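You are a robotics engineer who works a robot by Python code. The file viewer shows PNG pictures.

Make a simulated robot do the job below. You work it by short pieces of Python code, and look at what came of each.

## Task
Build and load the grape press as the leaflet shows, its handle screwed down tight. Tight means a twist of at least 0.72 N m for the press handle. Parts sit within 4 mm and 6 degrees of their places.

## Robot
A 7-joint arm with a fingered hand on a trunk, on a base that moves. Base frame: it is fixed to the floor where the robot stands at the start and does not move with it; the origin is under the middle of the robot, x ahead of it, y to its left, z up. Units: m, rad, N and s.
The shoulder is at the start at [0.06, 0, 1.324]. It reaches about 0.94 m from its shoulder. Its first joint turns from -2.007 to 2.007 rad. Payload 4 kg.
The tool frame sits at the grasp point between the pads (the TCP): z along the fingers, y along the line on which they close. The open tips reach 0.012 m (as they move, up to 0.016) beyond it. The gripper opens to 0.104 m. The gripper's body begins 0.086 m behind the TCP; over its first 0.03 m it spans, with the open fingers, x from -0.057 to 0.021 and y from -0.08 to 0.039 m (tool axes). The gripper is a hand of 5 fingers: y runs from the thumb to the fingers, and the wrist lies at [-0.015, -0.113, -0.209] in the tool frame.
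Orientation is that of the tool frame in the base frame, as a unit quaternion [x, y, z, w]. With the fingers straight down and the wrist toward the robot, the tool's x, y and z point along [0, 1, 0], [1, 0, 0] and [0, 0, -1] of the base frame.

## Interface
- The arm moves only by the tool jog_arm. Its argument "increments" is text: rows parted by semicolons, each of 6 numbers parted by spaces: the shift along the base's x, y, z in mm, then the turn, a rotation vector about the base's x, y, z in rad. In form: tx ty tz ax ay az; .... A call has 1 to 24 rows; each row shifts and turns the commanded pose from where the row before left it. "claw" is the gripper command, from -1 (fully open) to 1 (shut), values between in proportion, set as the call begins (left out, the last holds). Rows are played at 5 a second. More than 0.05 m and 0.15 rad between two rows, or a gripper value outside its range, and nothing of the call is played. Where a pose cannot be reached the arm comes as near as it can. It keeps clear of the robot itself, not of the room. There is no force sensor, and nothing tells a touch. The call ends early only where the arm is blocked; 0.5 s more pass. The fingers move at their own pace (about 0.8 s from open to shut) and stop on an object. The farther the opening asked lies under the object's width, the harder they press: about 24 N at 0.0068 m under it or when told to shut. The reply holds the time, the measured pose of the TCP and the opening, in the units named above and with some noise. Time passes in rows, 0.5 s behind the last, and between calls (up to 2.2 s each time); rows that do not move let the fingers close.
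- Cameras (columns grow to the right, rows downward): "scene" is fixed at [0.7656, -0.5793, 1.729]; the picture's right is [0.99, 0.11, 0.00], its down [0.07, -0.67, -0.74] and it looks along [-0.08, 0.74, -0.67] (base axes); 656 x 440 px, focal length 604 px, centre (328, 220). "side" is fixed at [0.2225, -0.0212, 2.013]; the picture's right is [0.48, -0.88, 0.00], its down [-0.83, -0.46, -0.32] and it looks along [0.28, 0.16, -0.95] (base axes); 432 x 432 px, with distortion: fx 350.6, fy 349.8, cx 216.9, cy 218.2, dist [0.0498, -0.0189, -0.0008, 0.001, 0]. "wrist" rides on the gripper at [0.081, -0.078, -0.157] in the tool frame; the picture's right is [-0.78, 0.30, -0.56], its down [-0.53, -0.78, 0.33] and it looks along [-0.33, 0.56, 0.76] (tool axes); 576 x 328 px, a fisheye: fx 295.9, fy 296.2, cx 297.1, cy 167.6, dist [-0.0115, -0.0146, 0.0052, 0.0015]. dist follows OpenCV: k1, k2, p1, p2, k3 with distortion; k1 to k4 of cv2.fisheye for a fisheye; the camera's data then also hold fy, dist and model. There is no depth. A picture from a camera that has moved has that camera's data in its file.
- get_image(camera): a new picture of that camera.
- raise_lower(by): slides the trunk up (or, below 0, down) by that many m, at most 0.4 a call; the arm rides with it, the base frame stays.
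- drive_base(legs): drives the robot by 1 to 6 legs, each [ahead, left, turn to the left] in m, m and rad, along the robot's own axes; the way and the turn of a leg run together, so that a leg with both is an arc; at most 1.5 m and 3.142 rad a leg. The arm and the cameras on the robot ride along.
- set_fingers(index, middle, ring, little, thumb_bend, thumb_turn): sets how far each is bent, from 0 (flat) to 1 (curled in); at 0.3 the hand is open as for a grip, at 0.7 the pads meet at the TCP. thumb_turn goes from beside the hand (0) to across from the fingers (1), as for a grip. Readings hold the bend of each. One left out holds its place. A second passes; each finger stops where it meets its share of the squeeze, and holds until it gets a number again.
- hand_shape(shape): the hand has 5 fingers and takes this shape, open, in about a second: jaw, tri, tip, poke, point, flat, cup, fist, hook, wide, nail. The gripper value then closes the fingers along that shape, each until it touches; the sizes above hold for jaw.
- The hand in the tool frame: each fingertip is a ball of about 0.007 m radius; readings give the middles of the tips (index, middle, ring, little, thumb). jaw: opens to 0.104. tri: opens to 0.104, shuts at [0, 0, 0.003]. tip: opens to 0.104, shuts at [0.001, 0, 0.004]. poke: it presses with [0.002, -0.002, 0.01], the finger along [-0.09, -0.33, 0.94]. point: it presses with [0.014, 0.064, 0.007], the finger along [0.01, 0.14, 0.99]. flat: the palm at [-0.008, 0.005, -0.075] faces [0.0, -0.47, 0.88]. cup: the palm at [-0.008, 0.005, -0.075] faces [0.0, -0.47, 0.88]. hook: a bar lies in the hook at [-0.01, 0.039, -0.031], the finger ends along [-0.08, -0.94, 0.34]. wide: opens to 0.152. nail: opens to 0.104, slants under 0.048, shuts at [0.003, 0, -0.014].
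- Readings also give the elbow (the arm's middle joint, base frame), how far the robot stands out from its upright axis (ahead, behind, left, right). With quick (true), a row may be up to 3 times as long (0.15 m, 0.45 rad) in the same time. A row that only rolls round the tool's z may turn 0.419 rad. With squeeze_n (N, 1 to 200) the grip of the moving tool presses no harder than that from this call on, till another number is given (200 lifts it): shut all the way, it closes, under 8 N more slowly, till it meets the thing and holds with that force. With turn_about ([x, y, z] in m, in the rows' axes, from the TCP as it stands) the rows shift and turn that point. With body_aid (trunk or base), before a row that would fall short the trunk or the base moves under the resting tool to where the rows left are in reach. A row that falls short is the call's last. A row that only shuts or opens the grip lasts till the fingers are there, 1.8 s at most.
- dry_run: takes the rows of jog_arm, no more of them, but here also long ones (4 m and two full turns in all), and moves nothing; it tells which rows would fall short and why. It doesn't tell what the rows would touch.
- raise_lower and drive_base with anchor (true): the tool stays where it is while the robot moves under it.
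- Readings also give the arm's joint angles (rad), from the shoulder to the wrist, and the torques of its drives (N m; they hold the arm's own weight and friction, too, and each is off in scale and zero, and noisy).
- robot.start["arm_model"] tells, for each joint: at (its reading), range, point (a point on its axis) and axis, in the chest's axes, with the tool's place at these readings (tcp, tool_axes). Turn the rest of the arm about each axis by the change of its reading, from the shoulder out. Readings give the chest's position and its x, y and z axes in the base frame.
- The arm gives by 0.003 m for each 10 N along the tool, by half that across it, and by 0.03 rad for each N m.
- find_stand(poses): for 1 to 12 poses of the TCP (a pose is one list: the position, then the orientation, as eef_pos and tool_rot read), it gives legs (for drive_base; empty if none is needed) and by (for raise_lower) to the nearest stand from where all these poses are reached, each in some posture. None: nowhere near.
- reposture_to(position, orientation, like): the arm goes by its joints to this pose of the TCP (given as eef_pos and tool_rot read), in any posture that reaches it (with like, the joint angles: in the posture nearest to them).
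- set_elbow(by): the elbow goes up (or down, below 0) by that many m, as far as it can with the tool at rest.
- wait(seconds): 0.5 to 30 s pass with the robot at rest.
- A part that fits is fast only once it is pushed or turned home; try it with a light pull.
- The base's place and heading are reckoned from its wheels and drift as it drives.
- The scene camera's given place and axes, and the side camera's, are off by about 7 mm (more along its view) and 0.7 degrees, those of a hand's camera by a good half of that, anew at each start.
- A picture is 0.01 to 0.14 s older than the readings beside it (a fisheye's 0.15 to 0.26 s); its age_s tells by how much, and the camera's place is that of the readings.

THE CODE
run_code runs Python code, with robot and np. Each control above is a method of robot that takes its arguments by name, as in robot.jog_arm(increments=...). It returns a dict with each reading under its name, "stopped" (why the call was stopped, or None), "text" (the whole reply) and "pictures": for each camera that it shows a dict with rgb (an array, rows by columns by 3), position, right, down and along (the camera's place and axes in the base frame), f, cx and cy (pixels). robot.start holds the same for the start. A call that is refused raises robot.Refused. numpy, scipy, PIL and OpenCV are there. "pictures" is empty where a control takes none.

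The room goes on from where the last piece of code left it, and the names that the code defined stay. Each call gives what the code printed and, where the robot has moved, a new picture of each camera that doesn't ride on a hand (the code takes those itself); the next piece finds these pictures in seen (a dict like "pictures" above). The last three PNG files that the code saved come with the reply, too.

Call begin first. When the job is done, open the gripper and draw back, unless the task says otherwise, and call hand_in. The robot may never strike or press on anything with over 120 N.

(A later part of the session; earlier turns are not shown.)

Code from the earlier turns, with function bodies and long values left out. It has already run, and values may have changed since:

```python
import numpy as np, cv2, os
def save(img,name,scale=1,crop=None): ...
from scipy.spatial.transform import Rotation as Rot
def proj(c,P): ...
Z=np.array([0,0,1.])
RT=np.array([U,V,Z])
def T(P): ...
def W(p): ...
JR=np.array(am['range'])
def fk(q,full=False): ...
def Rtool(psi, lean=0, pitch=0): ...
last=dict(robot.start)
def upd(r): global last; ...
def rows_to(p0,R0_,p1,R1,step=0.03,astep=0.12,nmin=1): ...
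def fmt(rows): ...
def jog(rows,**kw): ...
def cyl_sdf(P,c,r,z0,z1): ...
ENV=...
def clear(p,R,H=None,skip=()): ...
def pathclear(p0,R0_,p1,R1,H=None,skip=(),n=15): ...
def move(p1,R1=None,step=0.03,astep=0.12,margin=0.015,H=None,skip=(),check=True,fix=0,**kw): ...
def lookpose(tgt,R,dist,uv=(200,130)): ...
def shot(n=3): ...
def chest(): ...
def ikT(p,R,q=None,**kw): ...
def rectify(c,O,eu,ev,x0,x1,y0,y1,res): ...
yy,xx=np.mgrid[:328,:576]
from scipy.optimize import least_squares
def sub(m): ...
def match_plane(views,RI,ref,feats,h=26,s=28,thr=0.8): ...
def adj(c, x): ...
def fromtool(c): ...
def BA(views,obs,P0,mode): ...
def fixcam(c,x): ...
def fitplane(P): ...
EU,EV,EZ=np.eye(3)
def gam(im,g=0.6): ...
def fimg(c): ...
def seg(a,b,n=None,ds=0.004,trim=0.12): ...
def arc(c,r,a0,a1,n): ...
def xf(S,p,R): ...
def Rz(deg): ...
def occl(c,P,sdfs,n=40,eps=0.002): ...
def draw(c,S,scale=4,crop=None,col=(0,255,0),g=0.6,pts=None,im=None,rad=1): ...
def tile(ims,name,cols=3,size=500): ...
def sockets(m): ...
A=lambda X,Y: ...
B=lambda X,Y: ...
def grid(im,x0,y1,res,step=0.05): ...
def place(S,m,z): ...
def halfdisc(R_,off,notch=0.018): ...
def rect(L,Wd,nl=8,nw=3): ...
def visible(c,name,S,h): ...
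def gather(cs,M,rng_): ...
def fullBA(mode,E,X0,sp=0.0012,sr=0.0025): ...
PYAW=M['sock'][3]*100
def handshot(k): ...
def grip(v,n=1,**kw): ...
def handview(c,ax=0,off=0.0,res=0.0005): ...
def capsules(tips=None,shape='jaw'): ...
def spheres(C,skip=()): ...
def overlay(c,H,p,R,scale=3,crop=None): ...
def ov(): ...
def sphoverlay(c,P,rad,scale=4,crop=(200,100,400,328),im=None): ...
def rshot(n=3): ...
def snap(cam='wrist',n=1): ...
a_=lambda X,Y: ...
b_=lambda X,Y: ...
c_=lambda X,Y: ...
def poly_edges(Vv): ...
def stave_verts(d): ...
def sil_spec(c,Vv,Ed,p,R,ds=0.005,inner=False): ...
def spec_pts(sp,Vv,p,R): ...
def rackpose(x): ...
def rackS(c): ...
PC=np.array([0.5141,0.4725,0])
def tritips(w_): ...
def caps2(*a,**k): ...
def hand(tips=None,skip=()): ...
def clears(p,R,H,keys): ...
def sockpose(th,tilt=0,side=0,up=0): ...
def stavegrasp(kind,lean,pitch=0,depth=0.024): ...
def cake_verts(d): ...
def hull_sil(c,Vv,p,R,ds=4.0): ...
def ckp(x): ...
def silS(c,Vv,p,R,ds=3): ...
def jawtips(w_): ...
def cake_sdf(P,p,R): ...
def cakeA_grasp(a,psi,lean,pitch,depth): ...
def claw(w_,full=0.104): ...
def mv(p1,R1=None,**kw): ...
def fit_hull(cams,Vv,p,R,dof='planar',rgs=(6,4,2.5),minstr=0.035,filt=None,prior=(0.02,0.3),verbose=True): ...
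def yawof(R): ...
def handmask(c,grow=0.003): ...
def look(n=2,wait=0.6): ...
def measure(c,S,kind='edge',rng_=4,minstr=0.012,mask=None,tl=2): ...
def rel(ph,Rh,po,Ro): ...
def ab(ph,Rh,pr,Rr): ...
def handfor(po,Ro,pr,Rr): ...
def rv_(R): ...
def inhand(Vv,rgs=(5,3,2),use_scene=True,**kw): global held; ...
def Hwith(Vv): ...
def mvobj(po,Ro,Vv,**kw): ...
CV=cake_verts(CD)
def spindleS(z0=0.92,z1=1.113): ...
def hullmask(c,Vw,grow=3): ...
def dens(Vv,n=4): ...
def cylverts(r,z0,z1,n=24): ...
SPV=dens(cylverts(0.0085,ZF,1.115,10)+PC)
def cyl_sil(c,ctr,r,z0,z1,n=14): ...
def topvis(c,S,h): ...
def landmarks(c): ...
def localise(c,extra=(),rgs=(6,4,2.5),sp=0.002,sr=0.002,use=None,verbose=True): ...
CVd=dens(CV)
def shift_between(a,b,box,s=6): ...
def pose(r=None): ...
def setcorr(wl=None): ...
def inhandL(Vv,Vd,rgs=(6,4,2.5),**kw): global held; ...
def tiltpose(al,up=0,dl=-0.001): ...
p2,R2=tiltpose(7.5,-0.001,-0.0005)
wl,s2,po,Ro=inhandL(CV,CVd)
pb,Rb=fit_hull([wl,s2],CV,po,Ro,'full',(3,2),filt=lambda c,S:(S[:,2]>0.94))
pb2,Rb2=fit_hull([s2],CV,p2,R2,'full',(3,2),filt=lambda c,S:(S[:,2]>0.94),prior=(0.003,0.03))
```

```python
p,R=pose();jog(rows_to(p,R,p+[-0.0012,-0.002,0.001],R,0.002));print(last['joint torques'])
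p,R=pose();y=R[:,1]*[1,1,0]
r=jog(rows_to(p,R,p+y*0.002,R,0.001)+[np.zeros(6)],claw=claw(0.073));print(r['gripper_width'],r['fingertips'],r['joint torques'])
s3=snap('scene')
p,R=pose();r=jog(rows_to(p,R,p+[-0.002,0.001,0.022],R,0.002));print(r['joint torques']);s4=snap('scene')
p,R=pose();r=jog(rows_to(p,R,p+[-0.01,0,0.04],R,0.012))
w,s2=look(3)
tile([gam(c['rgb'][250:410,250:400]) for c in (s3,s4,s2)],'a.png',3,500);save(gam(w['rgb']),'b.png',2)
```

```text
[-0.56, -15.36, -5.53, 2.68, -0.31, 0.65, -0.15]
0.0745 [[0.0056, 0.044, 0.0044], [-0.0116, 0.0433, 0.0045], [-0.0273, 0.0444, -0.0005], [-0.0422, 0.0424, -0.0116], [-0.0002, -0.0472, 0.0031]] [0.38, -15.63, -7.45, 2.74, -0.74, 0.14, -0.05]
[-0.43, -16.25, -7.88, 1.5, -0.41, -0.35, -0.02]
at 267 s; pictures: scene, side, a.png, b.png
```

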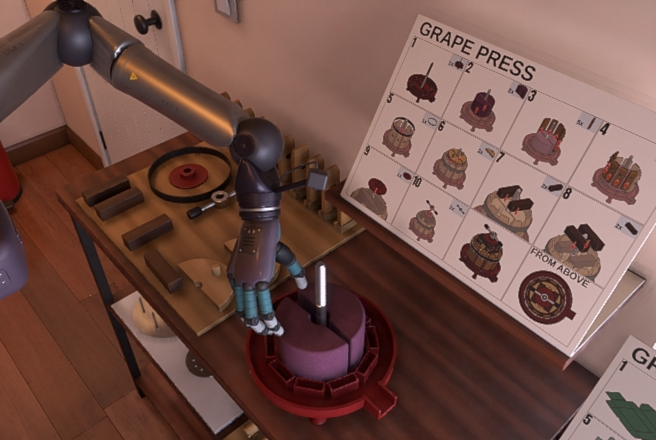

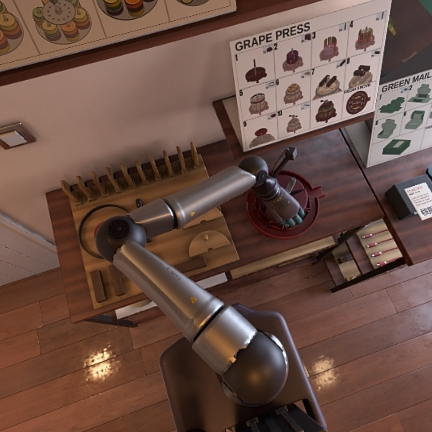

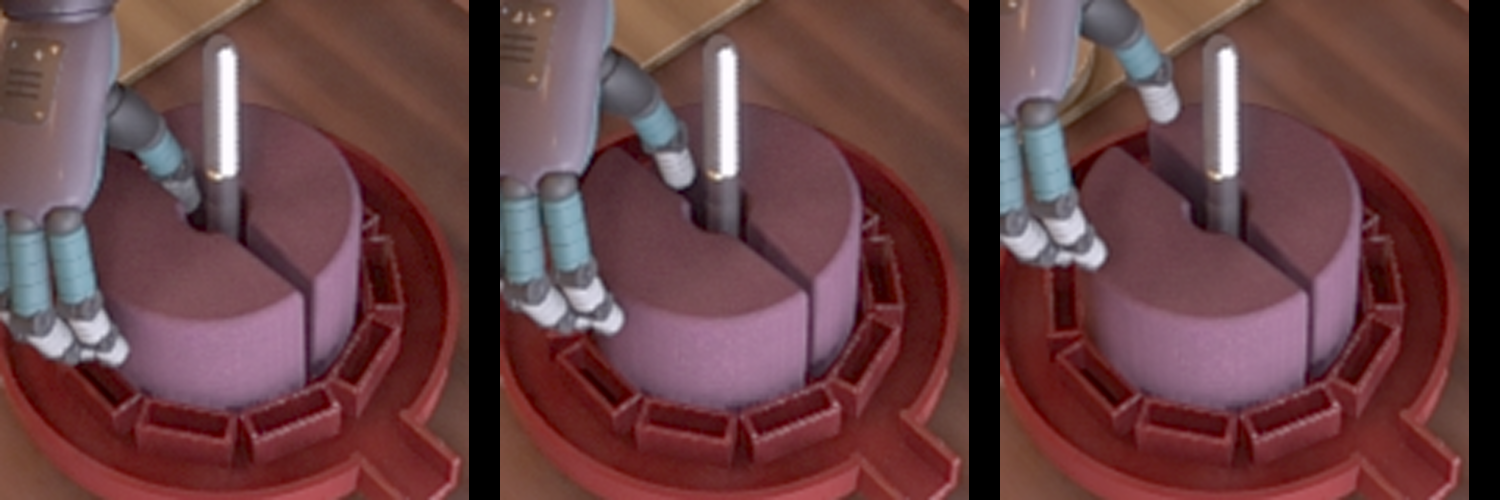

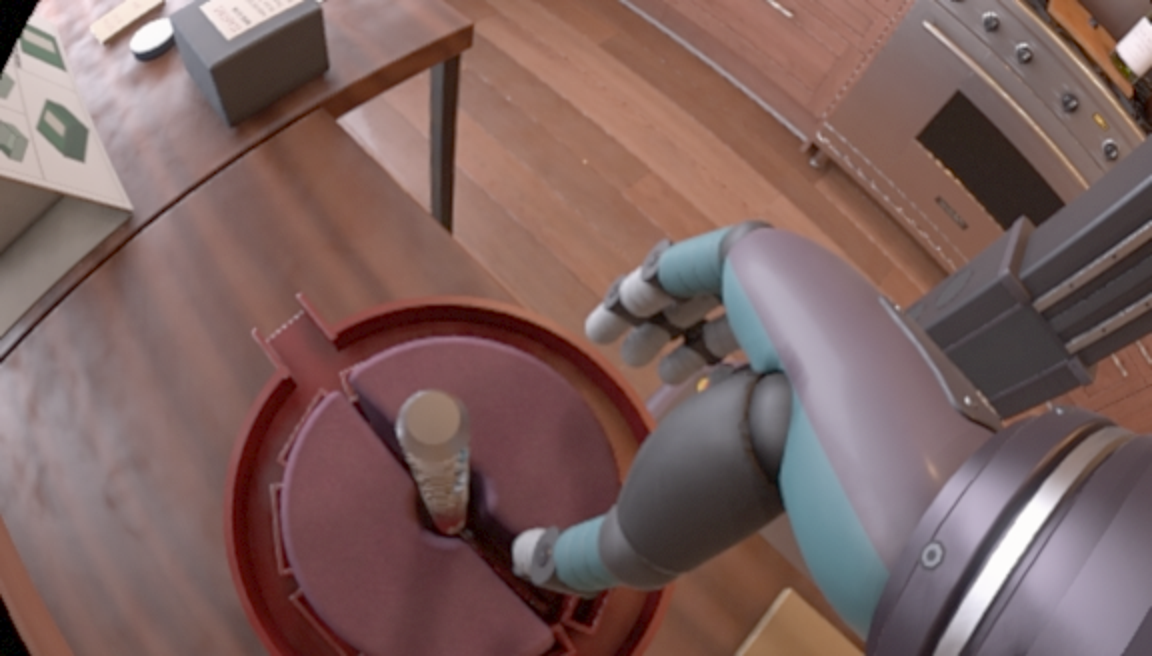

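```python
ENV['cakeA']=lambda P:cyl_sdf(P,PC,0.072,0.9,0.998)
setcorr();p,R=pose();mv(p+[-0.05,-0.01,0.10],R);mv((0.40,0.38,1.17),Rtool(5,-5));
R=Rtool(45,10,-5);mv(lookpose(PC+Z*0.99,R,0.36,(210,150)),R);print(T(last['elbow']),last['joint angles'])
OCC=[dens(cylverts(0.073,0.91,0.998))+PC]
w,s2=look(3);wl=localise(w);V1=wl
R=Rtool(100,5,-5);mv(lookpose(PC+Z*0.99,R,0.34,(210,150)),R);w,s2=look(3);V2=localise(w)
def caketop(p,R): return xf(halfdisc(0.0672,0.0048,0.02),p+R@[0,0,0.0838],R)
def fit_curves(cams,fn,p,R,dof=(0,1,5),rgs=(6,4,2.5),minstr=0.02,kind='edge',prior=(0.02,0.3),filt=None,verbose=True,masks=None):
    idx=list(dof);y=np.zeros(len(idx));pw=np.array([prior[0]]*3+[prior[1]]*3)[idx]
    def P_(y):
        x=np.zeros(6);x[idx]=y;return p+x[:3],Rot.from_rotvec(x[3:]).as_matrix()@R
    for rg in rgs:
        E=[]
        for ci,c in enumerate(cams):
            S=fn(*P_(y));ok,q,n,st=measure(c,S,kind,rg,minstr,None if masks is None else masks[ci])
            if filt: ok&=filt(c,S)
            E.append((c,ok,q[ok],n[ok]))
        s=least_squares(lambda y:np.concatenate([((proj(c,fn(*P_(y))[ok,:3])-q)*n).sum(1) for c,ok,q,n in E]+[y/pw*0.4]),y,loss='cauchy',f_scale=max(0.4,rg/6),x_scale=pw);y=s.x
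    if verbose: print('fit n',len(s.fun),'med',np.median(np.abs(s.fun)).round(2),'inl',(np.abs(s.fun)<0.7).mean().round(2))
    return P_(y)
cams=[V1,V2,s2];mks=[(c['mask']|hullmask(c,SPV[SPV[:,2]>0.99])) for c in cams]
res2=[fit_curves(cams,caketop,PC+Z*0.9115,Rz(y0),(0,1,2,3,4,5),masks=mks,prior=(0.005,0.05)) for y0 in (0,184)]
for p_,R_ in res2: print(((p_+R_@[0,0,0.085]-PC)*1000).round(1),yawof(R_),R_[:,2])
tile([draw(c,np.vstack([caketop(*r_) for r_ in res2]),5) for c in cams]+[grid(gam(rectify(V2,Z*0.9955,EU,EV,0.41,0.62,0.37,0.58,0.0003)),0.41,0.58,0.0003)],'a.png',2,700)
```

```text
[0.192  0.2284 1.635 ] [-0.195, 0.469, -0.894, 2.175, 0.597, 0.162, -0.37]
loc {'sock': 44, 'rim': 44, 'plate': 20, 'shelf': 30} med 0.21 hand shift [-1.1 -0.4  1.4] [ 0.03 -0.02  0.01]
loc {'sock': 48, 'rim': 44, 'plate': 31, 'block': 3, 'shelf': 14} med 0.12 hand shift [1.6 0.1 0.9] [-0.01 -0.   -0.01]
fit n 75 med 0.26 inl 0.83
fit n 93 med 0.3 inl 0.75
[ -1.1   2.5 992.5] -1.385549740687276 [ 0.0243 -0.1058  0.9941]
[ -3.6  -3.8 997.8] -177.12509905815557 [-0.0478  0.0224  0.9986]
at 278 s; pictures: scene, side, a.png
```

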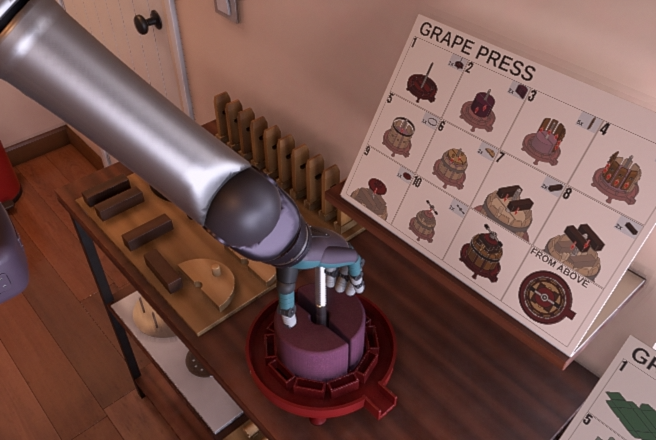

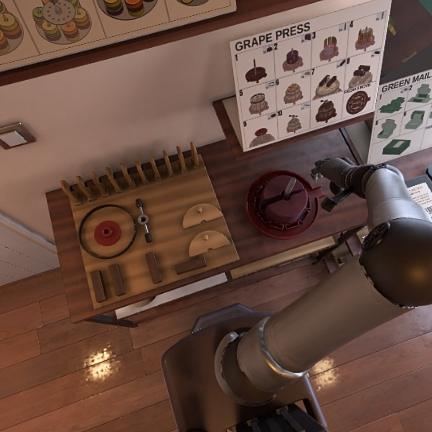

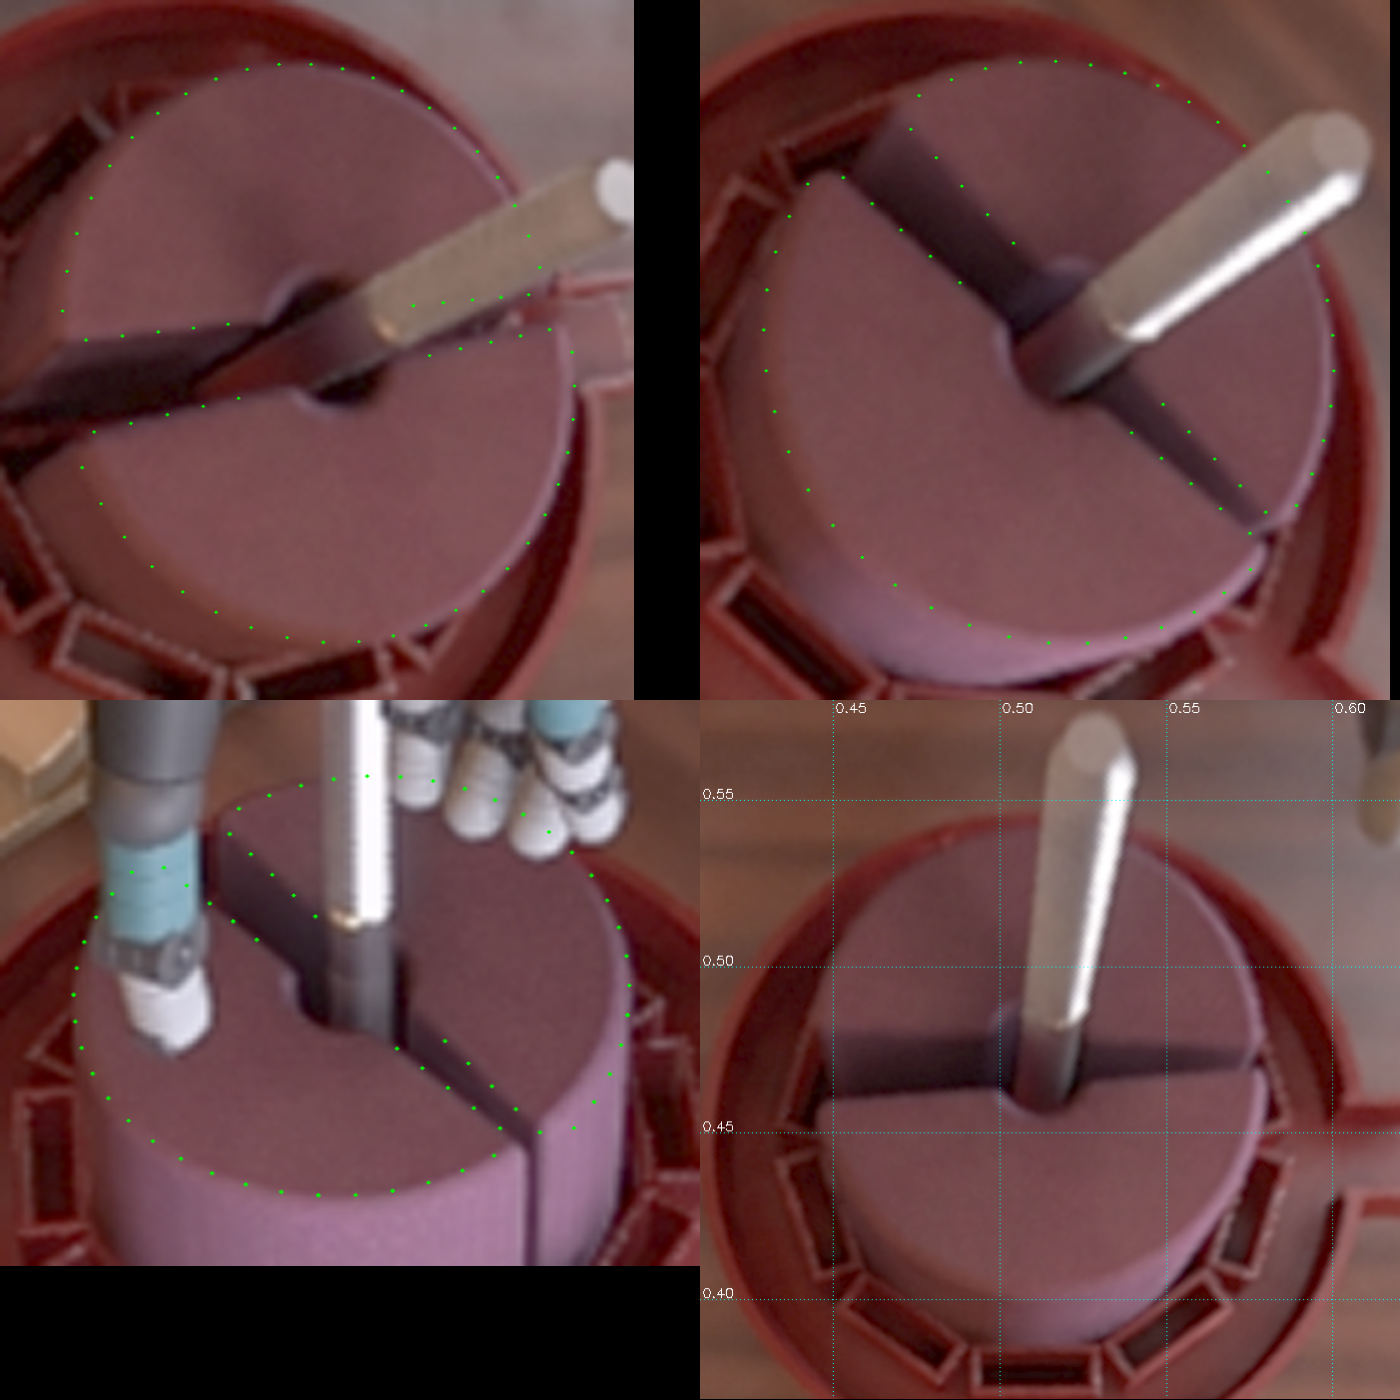

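```python
def fitcakes(cams,init,dof=(0,1,2,3,4,5),rgs=(5,3,2),prior=(0.004,0.04)):
    out=list(init)
    for it in range(2):
        for k in (1,0):
            def filt(c,S,k=k):
                o=occl(c,S[:,:3],[lambda Q:cake_sdf(Q,*out[1-k]),lambda Q:cyl_sdf(Q,PC,0.009,0.9,1.115),lambda Q:cyl_sdf(Q,PC,0.092,0.9,0.934)],120,0.0005)
                return ~o&(S[:,2]>0.93)
            out[k]=fit_hull(cams,CV,*(init[k] if it==0 else out[k]),list(dof),rgs if it==0 else rgs[-1:],0.025,filt,prior,verbose=it==1)
    for p_,R_ in out: print('origin',((p_-PC)*1000).round(1),'com',((p_+R_@[0,0.031,0.0425]-PC)*1000).round(1),'yaw',yawof(R_).round(1),'tilt',np.degrees(R_[:2,2]).round(1))
    return out
CK2=fitcakes([V1,V2,s2],[(PC+[-0.001,0.002,0.9115],Rz(-3)),(PC+[-0.002,-0.004,0.9115],Rz(184))])
tile([draw(c,np.vstack([silS(c,CV,*r_) for r_ in CK2]),5) for c in (V1,V2,s2)],'a.png',2,700)
```

```text
fit n 175 med 0.17 inl 0.83
fit n 114 med 0.21 inl 0.85
origin [ -0.6   1.6 912.3] com [ -0.7  33.2 954.4] yaw -2.6 tilt [-2.   0.9]
origin [ -0.5  -3.1 912.5] com [  1.  -34.4 954.8] yaw -176.1 tilt [-0.9 -0.5]
at 278 s; pictures: a.png
```

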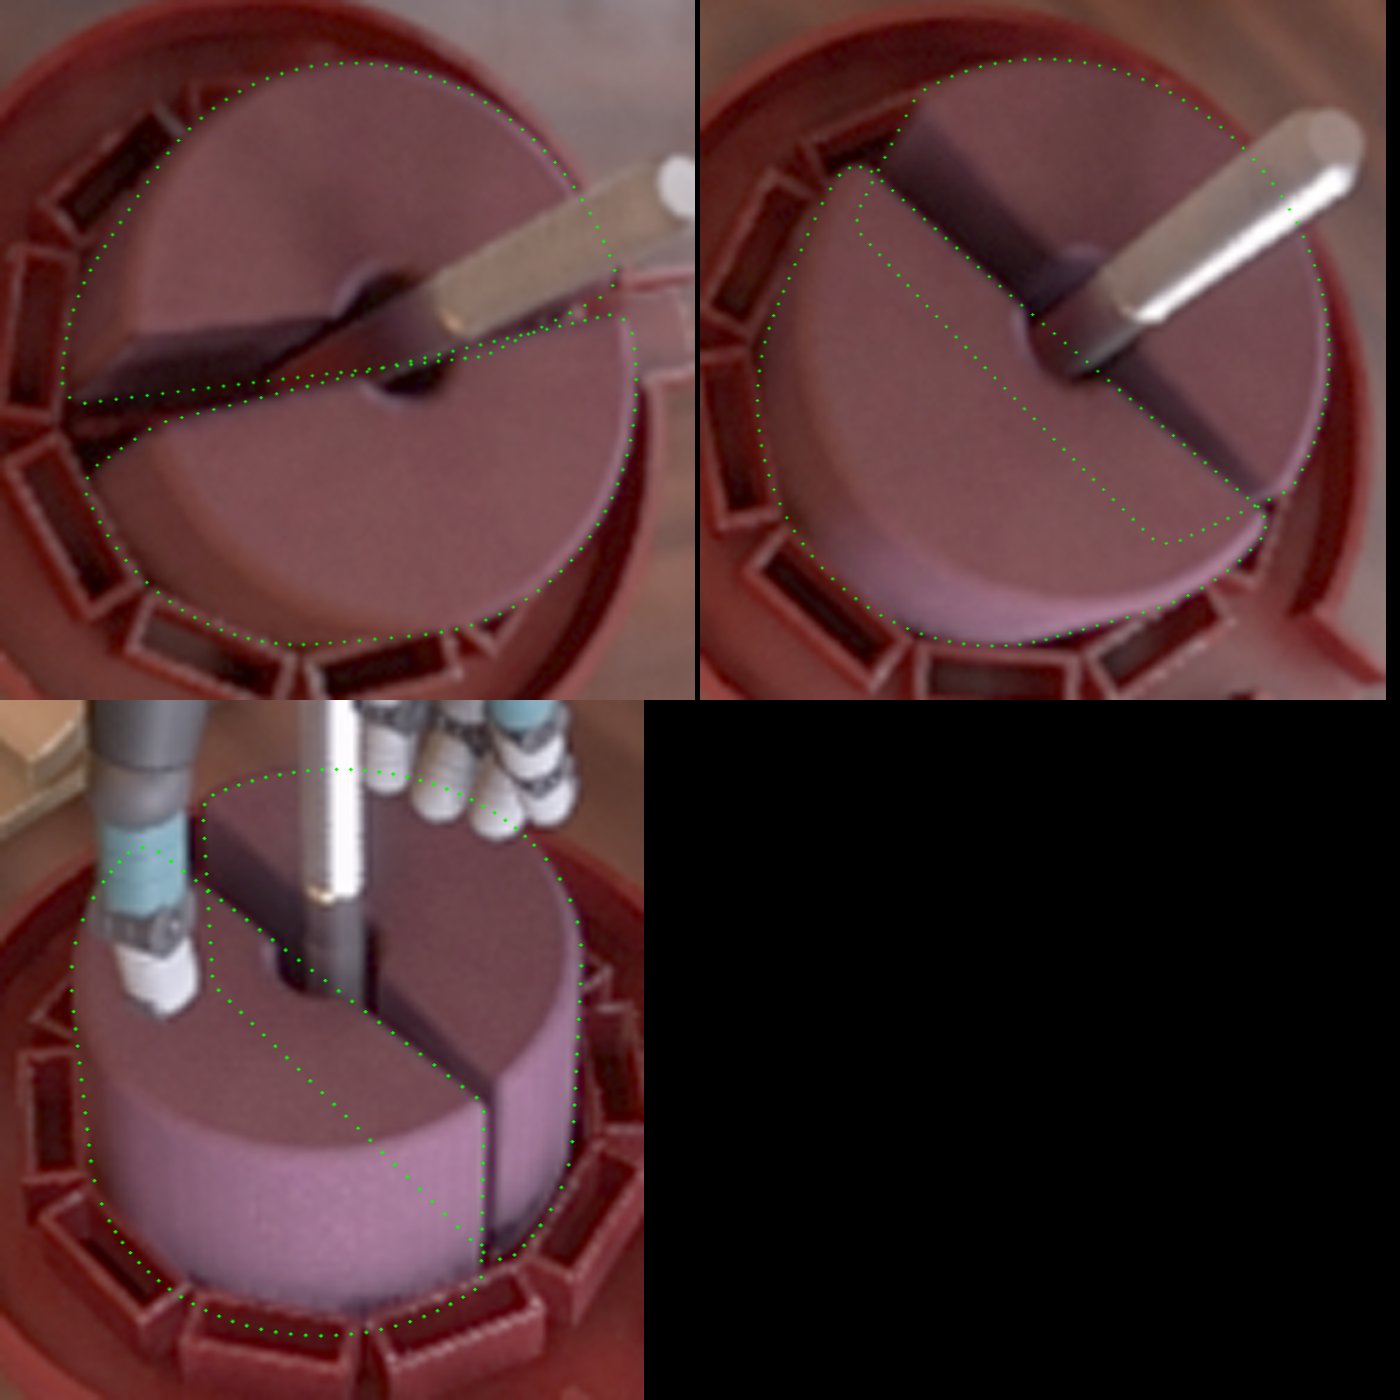

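```python
PT=np.array([0.0138,0.064,-0.0009])
def pointcaps():
    C=[c for c in caps2([[0.0138,0.064,-0.0009],[-0.0105,-0.0073,-0.052],[-0.0253,-0.0101,-0.058],[-0.0376,-0.0099,-0.0614],[0,-0.01,0]]) if c[4] not in('f0','t0','th','t4')]
    return C+[((0.008,0.026,-0.084),(0.011,0.052,-0.042),0.0095,0.009,'f0'),((0.011,0.052,-0.042),(0.013,0.058,-0.02),0.009,0.008,'f0'),((0.013,0.058,-0.02),PT,0.0075,0.007,'t0'),
      ((0.005,-0.027,-0.088),(0.017,-0.012,-0.05),0.0145,0.012,'th'),((0.017,-0.012,-0.05),(0.02,0.002,-0.03),0.011,0.01,'th'),((0.02,0.002,-0.03),(0.019,0.0325,-0.026),0.009,0.008,'th')]
HPt=spheres(pointcaps());HPn=spheres(pointcaps(),('t0',))
ENV['press']=lambda P:cyl_sdf(P,PC,0.123,0.86,0.935)
def dirv(a): return np.array([np.cos(np.radians(a)),np.sin(np.radians(a)),0])
PUSH={}
for nm,th,psis in (('B',238,range(20,110,10)),('A',124,range(-30,50,10))):
    tip=PC+dirv(th)*0.075+Z*0.953;c=[]
    for psi in psis:
        for pitch in (20,30,40,50):
            for lean in (-20,-10,0,10,20):
                R=Rtool(psi,lean,pitch);p=tip-R@PT;d,k=clear(p,R,HPn);c.append((round(d*1000,1),k,psi,lean,pitch))
    c.sort(reverse=True);print(nm,c[:8])
    for x in c:
        R=Rtool(*x[2:]);q,e,er=ikT(tip-R@PT,R)
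        if e<0.001 and (np.minimum(q-JR[:,0],JR[:,1]-q)>0.2).all(): PUSH[nm]=(tip,R);print(x,q,T(last['chest position'])+chest()[1]@fk(q,True)[2][3]);break
```

```text
B [(np.float64(10.7), 'cakeA', 40, -20, 30), (np.float64(10.4), 'cakeA', 50, -20, 30), (np.float64(10.3), 'press', 30, -20, 30), (np.float64(10.0), 'cakeA', 50, -10, 30), (np.float64(10.0), 'cakeA', 40, -10, 30), (np.float64(9.7), 'press', 70, 10, 30), (np.float64(9.7), 'press', 60, 10, 30), (np.float64(9.7), 'cakeA', 60, 0, 30)]
(np.float64(10.7), 'cakeA', 40, -20, 30) [ 1.5012  1.7764  0.4199  2.1427 -0.5223 -1.5743 -0.4332] [0.5634 0.0968 1.2534]
A [(np.float64(8.9), 'press', -30, 10, 30), (np.float64(8.2), 'cakeA', -30, 0, 30), (np.float64(8.0), 'cakeA', -30, 20, 20), (np.float64(7.7), 'press', -20, 10, 30), (np.float64(7.7), 'cakeA', -20, 20, 20), (np.float64(7.4), 'cakeA', -30, -10, 30), (np.float64(7.0), 'cakeA', -10, 20, 20), (np.float64(7.0), 'cakeA', -20, 0, 30)]
(np.float64(8.9), 'press', -30, 10, 30) [ 0.2204  1.653   0.4238  0.8011  1.8174 -1.7731 -0.7053] [0.2962 0.4119 1.2965]
at 278 s; pictures: none, as the robot has not moved
```

```python
mv((0.52,0.33,1.13),Rtool(70,0,15))
r=upd(robot.hand_shape(shape='point'));print(r['fingertips'])
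_hand=hand
def hand(tips=None,skip=()):
    if tips is None and last['shape']=='point': return spheres(pointcaps(),skip)
    return _hand(tips,skip)
_caps2=caps2
def handmask(c,grow=0.003):
    C=pointcaps() if last['shape']=='point' else caps2(c['tips'])
    H=spheres([k for k in C if k[4] not in('cam','wrist')]);p,R=c['hand'];P=H[:,:3]@R.T+p
    uv=proj(c,P);dist=np.linalg.norm(P-c['position'],axis=1);rad=np.arcsin(np.minimum(0.95,(H[:,3]+grow)/dist))*c['f']*1.04
    m=np.zeros(c['rgb'].shape[:2],np.uint8)
    for (u,v),r_ in zip(uv,rad): cv2.circle(m,(int(u),int(v)),int(r_+1),255,-1)
    if c.get('model')=='fisheye': m[np.hypot(xx-297,yy-167.6)>300]=255
    return m
def tipto(t,R,**kw): return mv(np.array(t)-R@np.array(last['fingertips'][0]),R,**kw)
RB=Rtool(60,0,30);tB=PC+dirv(238)*0.075+Z*0.953;dB=dirv(78)
p,R=pose();d=robot.dry_run(increments=fmt(rows_to(p,R,tB-dB*0.03+Z*0.06-RB@PT,RB,1,1)));print(d['text'])
tipto(tB-dB*0.03+Z*0.06,RB);tipto(tB-dB*0.016,RB,step=0.015,margin=0.004);print(T(last['elbow']),last['joint angles'],last['joint torques'])
w,s2=look();wl=localise(w);setcorr(wl);p,R=pose();print('tip',(p+R@np.array(last['fingertips'][0])-PC)*1000,(tB-dB*0.016-PC)*1000)
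save(overlay(s2,hand(),*pose(),4,(100,200,420,440)),'a.png');save(gam(w['rgb']),'b.png',2)
```

```text
[[0.0137, 0.0671, -0.0018], [-0.0096, -0.007, -0.0545], [-0.025, -0.0087, -0.0582], [-0.0374, -0.0111, -0.0613], [0.0195, 0.0326, -0.0274]]
every row is in reach
fingertips at the last pose, as now bent (base frame): [[0.605, -0.029, 1.017], [0.525, -0.081, 1.025], [0.526, -0.096, 1.028], [0.528, -0.108, 1.029], [0.562, -0.037, 1.022]]
Traceback (most recent call last):
  File "code60", line 20, in <module>
    tipto(tB-dB*0.03+Z*0.06,RB);tipto(tB-dB*0.016,RB,step=0.015,margin=0.004);print(T(last['elbow']),last['joint angles'],last['joint torques'])
                                ~~~~~^^^^^^^^^^^^^^^^^^^^^^^^^^^^^^^^^^^^^^^^
  File "code60", line 17, in tipto
    def tipto(t,R,**kw): return mv(np.array(t)-R@np.array(last['fingertips'][0]),R,**kw)
                                ~~^^^^^^^^^^^^^^^^^^^^^^^^^^^^^^^^^^^^^^^^^^^^^^^^^^^^^^
  File "code34", line 21, in mv
    kw.setdefault('H',hand());kw.setdefault('margin',0.008);return move(p1,R1,**kw)
                                                                   ~~~~^^^^^^^^^^^^
  File "code8", line 60, in move
    if np.linalg.norm(e)>5 or np.linalg.norm(a)>2: raise RuntimeError(f'fell short {e} {a} '+r['text'])
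                                                   ^^^^^^^^^^^^^^^^^^^^^^^^^^^^^^^^^^^^^^^^^^^^^^^^^^^^
RuntimeError: fell short [  3.7007  10.8193 -46.4467] [ 0.0805 -0.0703 -0.491 ] time: 284.5
eef_pos: [0.555, -0.0598, 0.9681]
tool_rot: [0.563, 0.785, 0.21, 0.15]
gripper_width: 0.0002
shape: point
bend: [0.29, 1.0, 1.0, 1.0, 0.98, 0.87]
fingertips: [[0.0151, 0.0633, 0.0], [-0.0104, -0.0081, -0.0581], [-0.0248, -0.0099, -0.0622], [-0.0371, -0.0083, -0.0666], [0.0182, 0.0311, -0.0272]]
joint angles: [0.661, 1.443, -0.29, 2.313, 2.861, 1.82, -3.011]
joint torques: [-0.24, -14.83, -2.4, 3.14, 0.32, 1.24, 0.0]
elbow: [0.5527, -0.0273, 1.3678]
out of reach, approached as far as the arm can: row 2 (row 2: joint 5, 7 at its end (1 is at the shoulder); short by 0.014 m and 0.017 rad)
joints allow a turn about the tool's z of: [0.0, -0.524]
trunk travel left (down, up): [-0.905, 0.085]
robot x, y, heading: [0.1696, -0.139, 0.849]
stands out: [0.42, 0.276, 0.276, 0.291]
chest position: [0.1731, -0.1375, 1.3245]
chest axes: [[0.664, 0.7478, -0.001], [-0.7478, 0.664, 0.0004], [0.001, 0.0005, 1.0]]
at 285 s; pictures: scene, side
```

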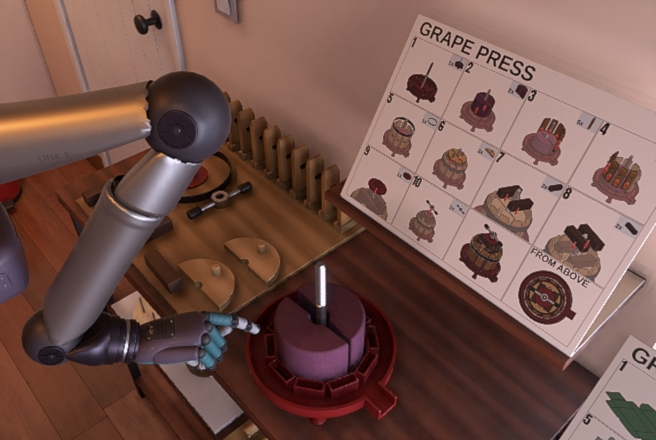

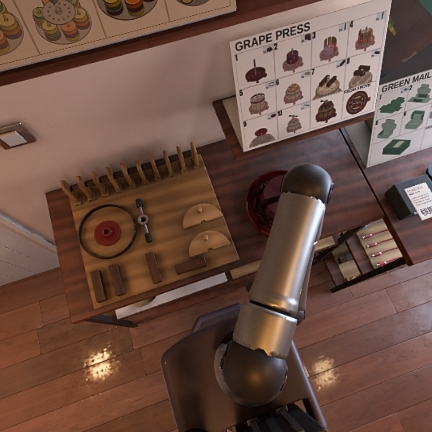

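```python
setcorr();p,R=pose();mv(p+[0,-0.01,0.10],R);print(last['joint angles'])
mv((0.28,0.44,1.2),Rtool(85,0,0));print(last['joint angles'],T(last['elbow']))
def repost(p,R,like):
    r=upd(robot.reposture_to(position=[float(x) for x in W(np.array(p))],orientation=[float(x) for x in Rot.from_matrix(RT.T@R).as_quat()],like=[float(x) for x in like]));print('reposture',r['joint angles'],r.get('stopped'));return r
q,e,er=ikT((0.28,0.44,1.2),Rtool(85),np.array([-0.2,0.3,-0.4,2.2,0,0,0]));print(q,e)
```

```text
Traceback (most recent call last):
  File "code61", line 2, in <module>
    setcorr();p,R=pose();mv(p+[0,-0.01,0.10],R);print(last['joint angles'])
                         ~~^^^^^^^^^^^^^^^^^^^^
  File "code34", line 21, in mv
    kw.setdefault('H',hand());kw.setdefault('margin',0.008);return move(p1,R1,**kw)
                                                                   ~~~~^^^^^^^^^^^^
  File "code8", line 60, in move
    if np.linalg.norm(e)>5 or np.linalg.norm(a)>2: raise RuntimeError(f'fell short {e} {a} '+r['text'])
                                                   ^^^^^^^^^^^^^^^^^^^^^^^^^^^^^^^^^^^^^^^^^^^^^^^^^^^^
RuntimeError: fell short [-1.4179 -5.3204 67.7707] [ 0.0336  0.0325 -0.0521] time: 285.4
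eef_pos: [0.5532, -0.0612, 0.9992]
tool_rot: [0.563, 0.785, 0.21, 0.15]
gripper_width: 0.0002
shape: point
bend: [0.29, 1.0, 1.0, 1.0, 0.98, 0.87]
fingertips: [[0.0151, 0.0633, 0.0], [-0.0104, -0.0081, -0.0581], [-0.0248, -0.0099, -0.0622], [-0.0371, -0.0083, -0.0666], [0.0182, 0.0311, -0.0272]]
joint angles: [0.646, 1.351, -0.332, 2.389, 2.827, 1.812, -2.988]
joint torques: [0.03, -15.2, -2.57, 3.33, 0.27, 1.37, 0.04]
elbow: [0.5462, -0.026, 1.3974]
out of reach, approached as far as the arm can: row 2 (row 2: the arm would meet the robot's body; short by 0.019 m and 0.0 rad)
joints allow a turn about the tool's z of: [0.0, -0.524]
trunk travel left (down, up): [-0.905, 0.085]
robot x, y, heading: [0.1697, -0.139, 0.849]
stands out: [0.419, 0.276, 0.276, 0.285]
chest position: [0.1731, -0.1375, 1.3245]
chest axes: [[0.664, 0.7478, -0.0011], [-0.7478, 0.664, 0.0004], [0.001, 0.0005, 1.0]]
at 285 s; pictures: scene, side
```

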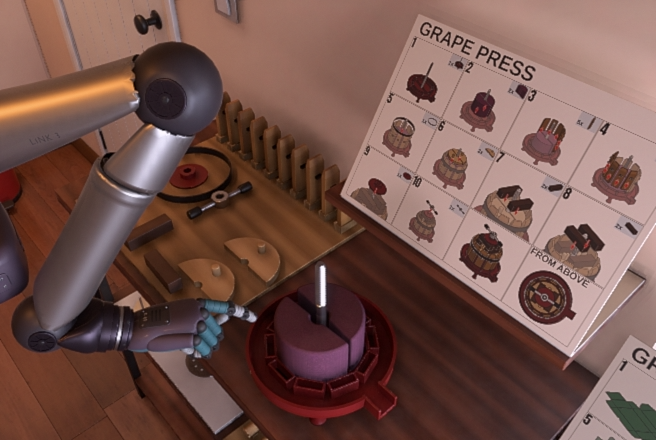

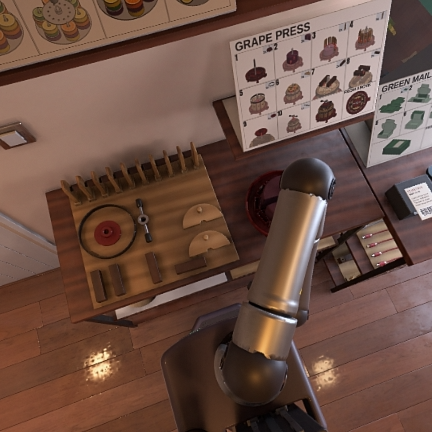

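```python
def dry(p1,R1,step=0.03,astep=0.12):
    p,R=pose();rows=rows_to(p,R,np.array(p1,float),R1,step,astep)
    if len(rows)>24: rows=rows_to(p,R,np.array(p1,float),R1,9,9,24)
    t=robot.dry_run(increments=fmt(rows))['text'];return t.startswith('every row is in reach'),t.split('fingertips at')[0]
_move=move
def move(p1,R1=None,step=0.03,astep=0.12,**kw):
    p,R=pose();R1=R if R1 is None else R1
    if np.linalg.norm(np.array(p1)-p)>0.02 or np.linalg.norm(rv_(R1@R.T))>6:
        ok,t=dry(p1,R1,step,astep)
        if not ok: raise RuntimeError('dry run: '+t)
    return _move(p1,R1,step,astep,**kw)
p,R=pose();print(p)
for p1,R1 in [((0.44,0.35,1.1),Rtool(65,0,5)),((0.5,0.33,1.1),Rtool(70,0,12)),((0.42,0.38,1.1),Rtool(70,0,10))]:
    print(pathclear(p,R,p1,R1,hand()),dry(p1,R1))
```

```text
[0.4544 0.3227 1.    ]
(np.float64(0.04088993880465145), 'cakeA') (False, "would fall short: row 1, 2, 3, 4 (row 1: the arm would meet the robot's body; short by 0.027 m and 0.105 rad; another posture of the arm reaches the last pose; with body_aid the robot looks for a place from which the rows are in reach)\n")
(np.float64(0.04088993880465145), 'cakeA') (True, 'every row is in reach\n')
(np.float64(0.04088993880465145), 'cakeA') (False, "would fall short: row 1, 2, 3, 4, 5 (row 1: the arm would meet the robot's body; short by 0.024 m and 0.07 rad; another posture of the arm reaches the last pose; with body_aid the robot looks for a place from which the rows are in reach)\n")
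at 285 s; pictures: scene, side
```

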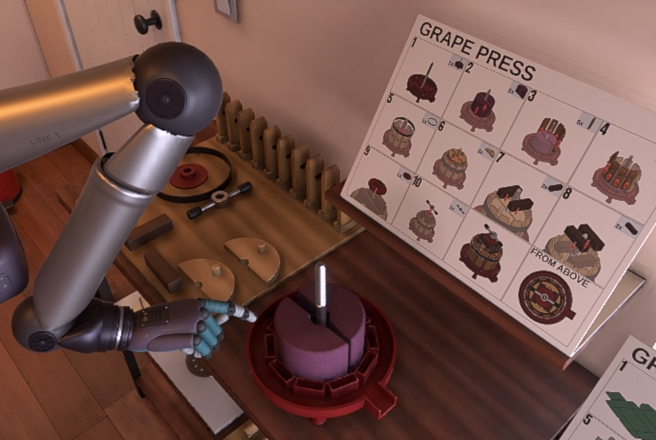

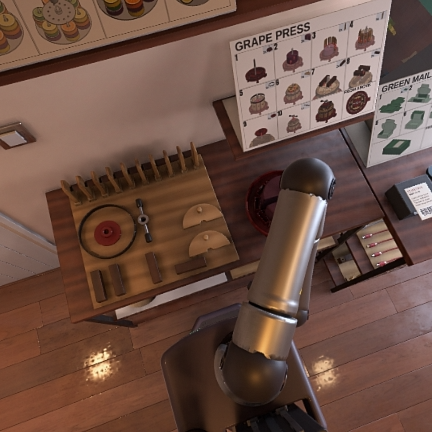

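```python
mv((0.5,0.33,1.1),Rtool(70,0,12));print(last['joint angles'])
mv((0.48,0.38,1.2),Rtool(70,0,5));print(last['joint angles'])
mv((0.28,0.45,1.22),Rtool(85,0,0));print(last['joint angles'],T(last['elbow']))
q,e,er=ikT((0.28,0.45,1.22),Rtool(85),np.array([-0.2,0.3,-0.4,2.2,0,0,0]));print(q,e)
```

```text
[0.443, 0.745, -0.768, 2.36, 2.166, 1.1, -2.574]
[0.124, 0.276, -0.878, 2.258, 1.562, 0.578, -1.908]
[-0.445, 0.068, -0.712, 2.285, 0.719, 0.209, -0.827] [0.2101 0.0929 1.6741]
[ 0.5664  0.0692  0.3243  2.28    0.4344  0.1729 -0.5622] 2.4464465627181475e-14
at 291 s; pictures: scene, side
```

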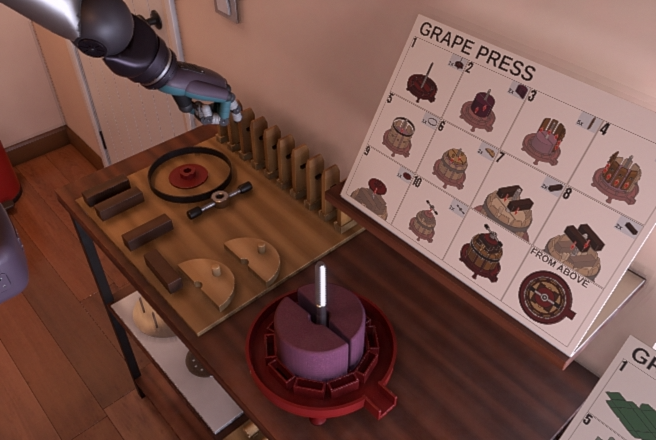

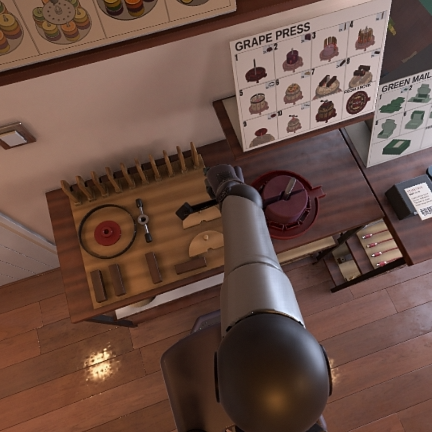

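```python
def dryway(way):
    p,R=pose();rows=[]
    for p1,R1 in way:
        rows+=rows_to(p,R,np.array(p1,float),R1,9,9,1);p,R=np.array(p1,float),R1
    t=robot.dry_run(increments=fmt(rows))['text'];return t.startswith('every row is in reach'),t.split('fingertips at')[0][:200]
PT=np.array(last['fingertips'][0]);print(PT)
HOME=(np.array([0.28,0.45,1.2]),Rtool(85))
tA=PC+dirv(124)*0.075+Z*0.953;dA=dirv(-75)
for nm,t,d,opts in (('B',tB,dB,[(20,-10,30),(30,-10,25),(40,0,25),(60,0,20),(20,10,25)]),('A',tA,dA,[(-20,10,30),(-30,10,30),(-10,20,20)])):
    for o in opts:
        R=Rtool(*o);way=[(t-d*0.03+Z*0.08-R@PT,R),(t-d*0.016-R@PT,R),(t+d*0.004-R@PT,R)]
        print(nm,o,clear(t-R@PT,R,HPn),dryway(way))
```

```text
[0.0151 0.0633 0.    ]
B (20, -10, 30) (np.float64(0.00769810752217436), 'press') (True, 'every row is in reach\n')
B (30, -10, 25) (np.float64(0.008991800467066192), 'cakeA') (False, "would fall short: row 1 (row 1: the arm would meet the robot's body; short by 0.037 m and 0.157 rad; another posture of the arm reaches the last pose; with body_aid the robot looks for a place from wh")
B (40, 0, 25) (np.float64(0.008280905302970078), 'cakeA') (False, "would fall short: row 1, 2 (row 1: the arm would meet the robot's body; short by 0.07 m and 0.227 rad; another posture of the arm reaches the last pose; with body_aid the robot looks for a place from ")
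B (60, 0, 20) (np.float64(0.006776628649937798), 'cakeA') (False, "would fall short: row 1, 2, 3 (row 1: the arm would meet the robot's body; short by 0.078 m and 0.157 rad; another posture of the arm reaches the last pose; with body_aid the robot looks for a place f")
B (20, 10, 25) (np.float64(0.0054650797523518105), 'cakeA') (True, 'every row is in reach\n')
A (-20, 10, 30) (np.float64(0.007469368180660456), 'cakeA') (True, 'every row is in reach\n')
A (-30, 10, 30) (np.float64(0.008524696890151943), 'cakeA') (True, 'every row is in reach\n')
A (-10, 20, 20) (np.float64(0.006167829362954645), 'cakeA') (True, 'every row is in reach\n')
at 291 s; pictures: scene, side
```

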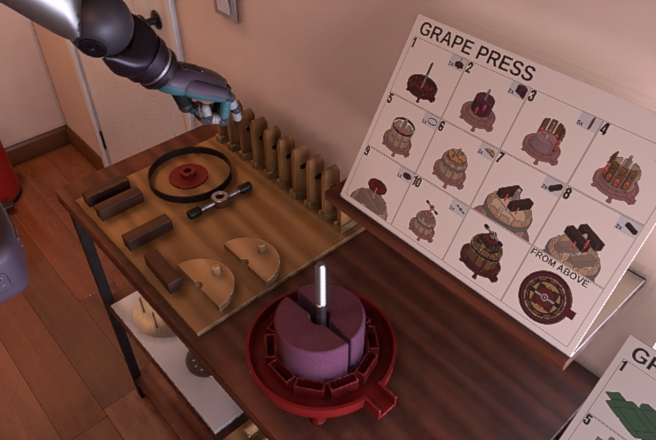

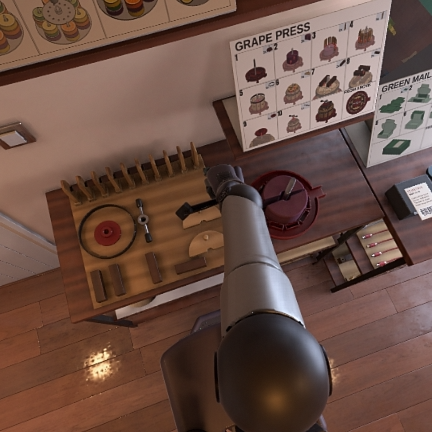

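```python
def tipnow(): p,R=pose();return p+R@np.array(last['fingertips'][0])
RB=Rtool(20,-10,30)
tipto(tB-dB*0.03+Z*0.08,RB);tipto(tB-dB*0.016,RB,step=0.015,margin=0.004);print(T(last['elbow']),last['joint angles'],last['joint torques'])
w,s2=look();wl=localise(w);setcorr(wl);print('tip',(tipnow()-PC)*1000,(tB-dB*0.016-PC)*1000)
tipto(tB-dB*0.008,RB,step=0.004,check=False);print((tipnow()-PC)*1000,last['joint torques'])
tipto(tB+dB*0.002,RB,step=0.002,check=False);print((tipnow()-PC)*1000,last['joint torques'],last['fingertips'][0])
s3=snap('scene',2)
tipto(tB-dB*0.016,RB,step=0.006,check=False)
w,s2=look();wl=localise(w)
CK3=fitcakes([wl,s2],CK2,(0,1,5))
tile([gam(c['rgb'][250:410,230:400]) for c in (s3,s2)],'a.png',2,700);save(gam(w['rgb']),'b.png',2)
```

```text
[0.3269 0.405  1.3496] [0.321, 1.506, 0.115, 2.114, 0.813, -1.587, 0.464] [-0.45, -15.18, -1.33, 2.68, 0.43, -1.2, 0.03]
loc {'sock': 16, 'rim': 14, 'plate': 11} med 0.2 hand shift [ 1.2  1.8 -0. ] [ 0.02 -0.01  0.06]
tip [-39.5396 -76.4152 953.1896] [-43.0705 -79.254  953.    ]
[-42.2268 -71.373  952.2529] [-0.59, -16.1, -0.83, 2.54, 0.57, -1.19, -0.06]
[-41.6628 -66.9189 954.5724] [-0.33, -16.47, -1.2, 1.61, 0.2, -1.32, -0.06] [0.0126, 0.0617, 0.0005]
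loc {'sock': 16, 'rim': 15, 'plate': 11} med 0.17 hand shift [0.8 1.2 0.2] [ 0.03 -0.01  0.05]
fit n 116 med 0.25 inl 0.74
fit n 89 med 0.32 inl 0.75
origin [ -1.1   1.8 912.3] com [ -1.1  33.5 954.4] yaw -2.8 tilt [-2.   0.9]
origin [  0.2  -1.9 912.5] com [  1.3 -33.2 954.8] yaw -176.8 tilt [-0.9 -0.5]
at 302 s; pictures: scene, side, a.png, b.png
```

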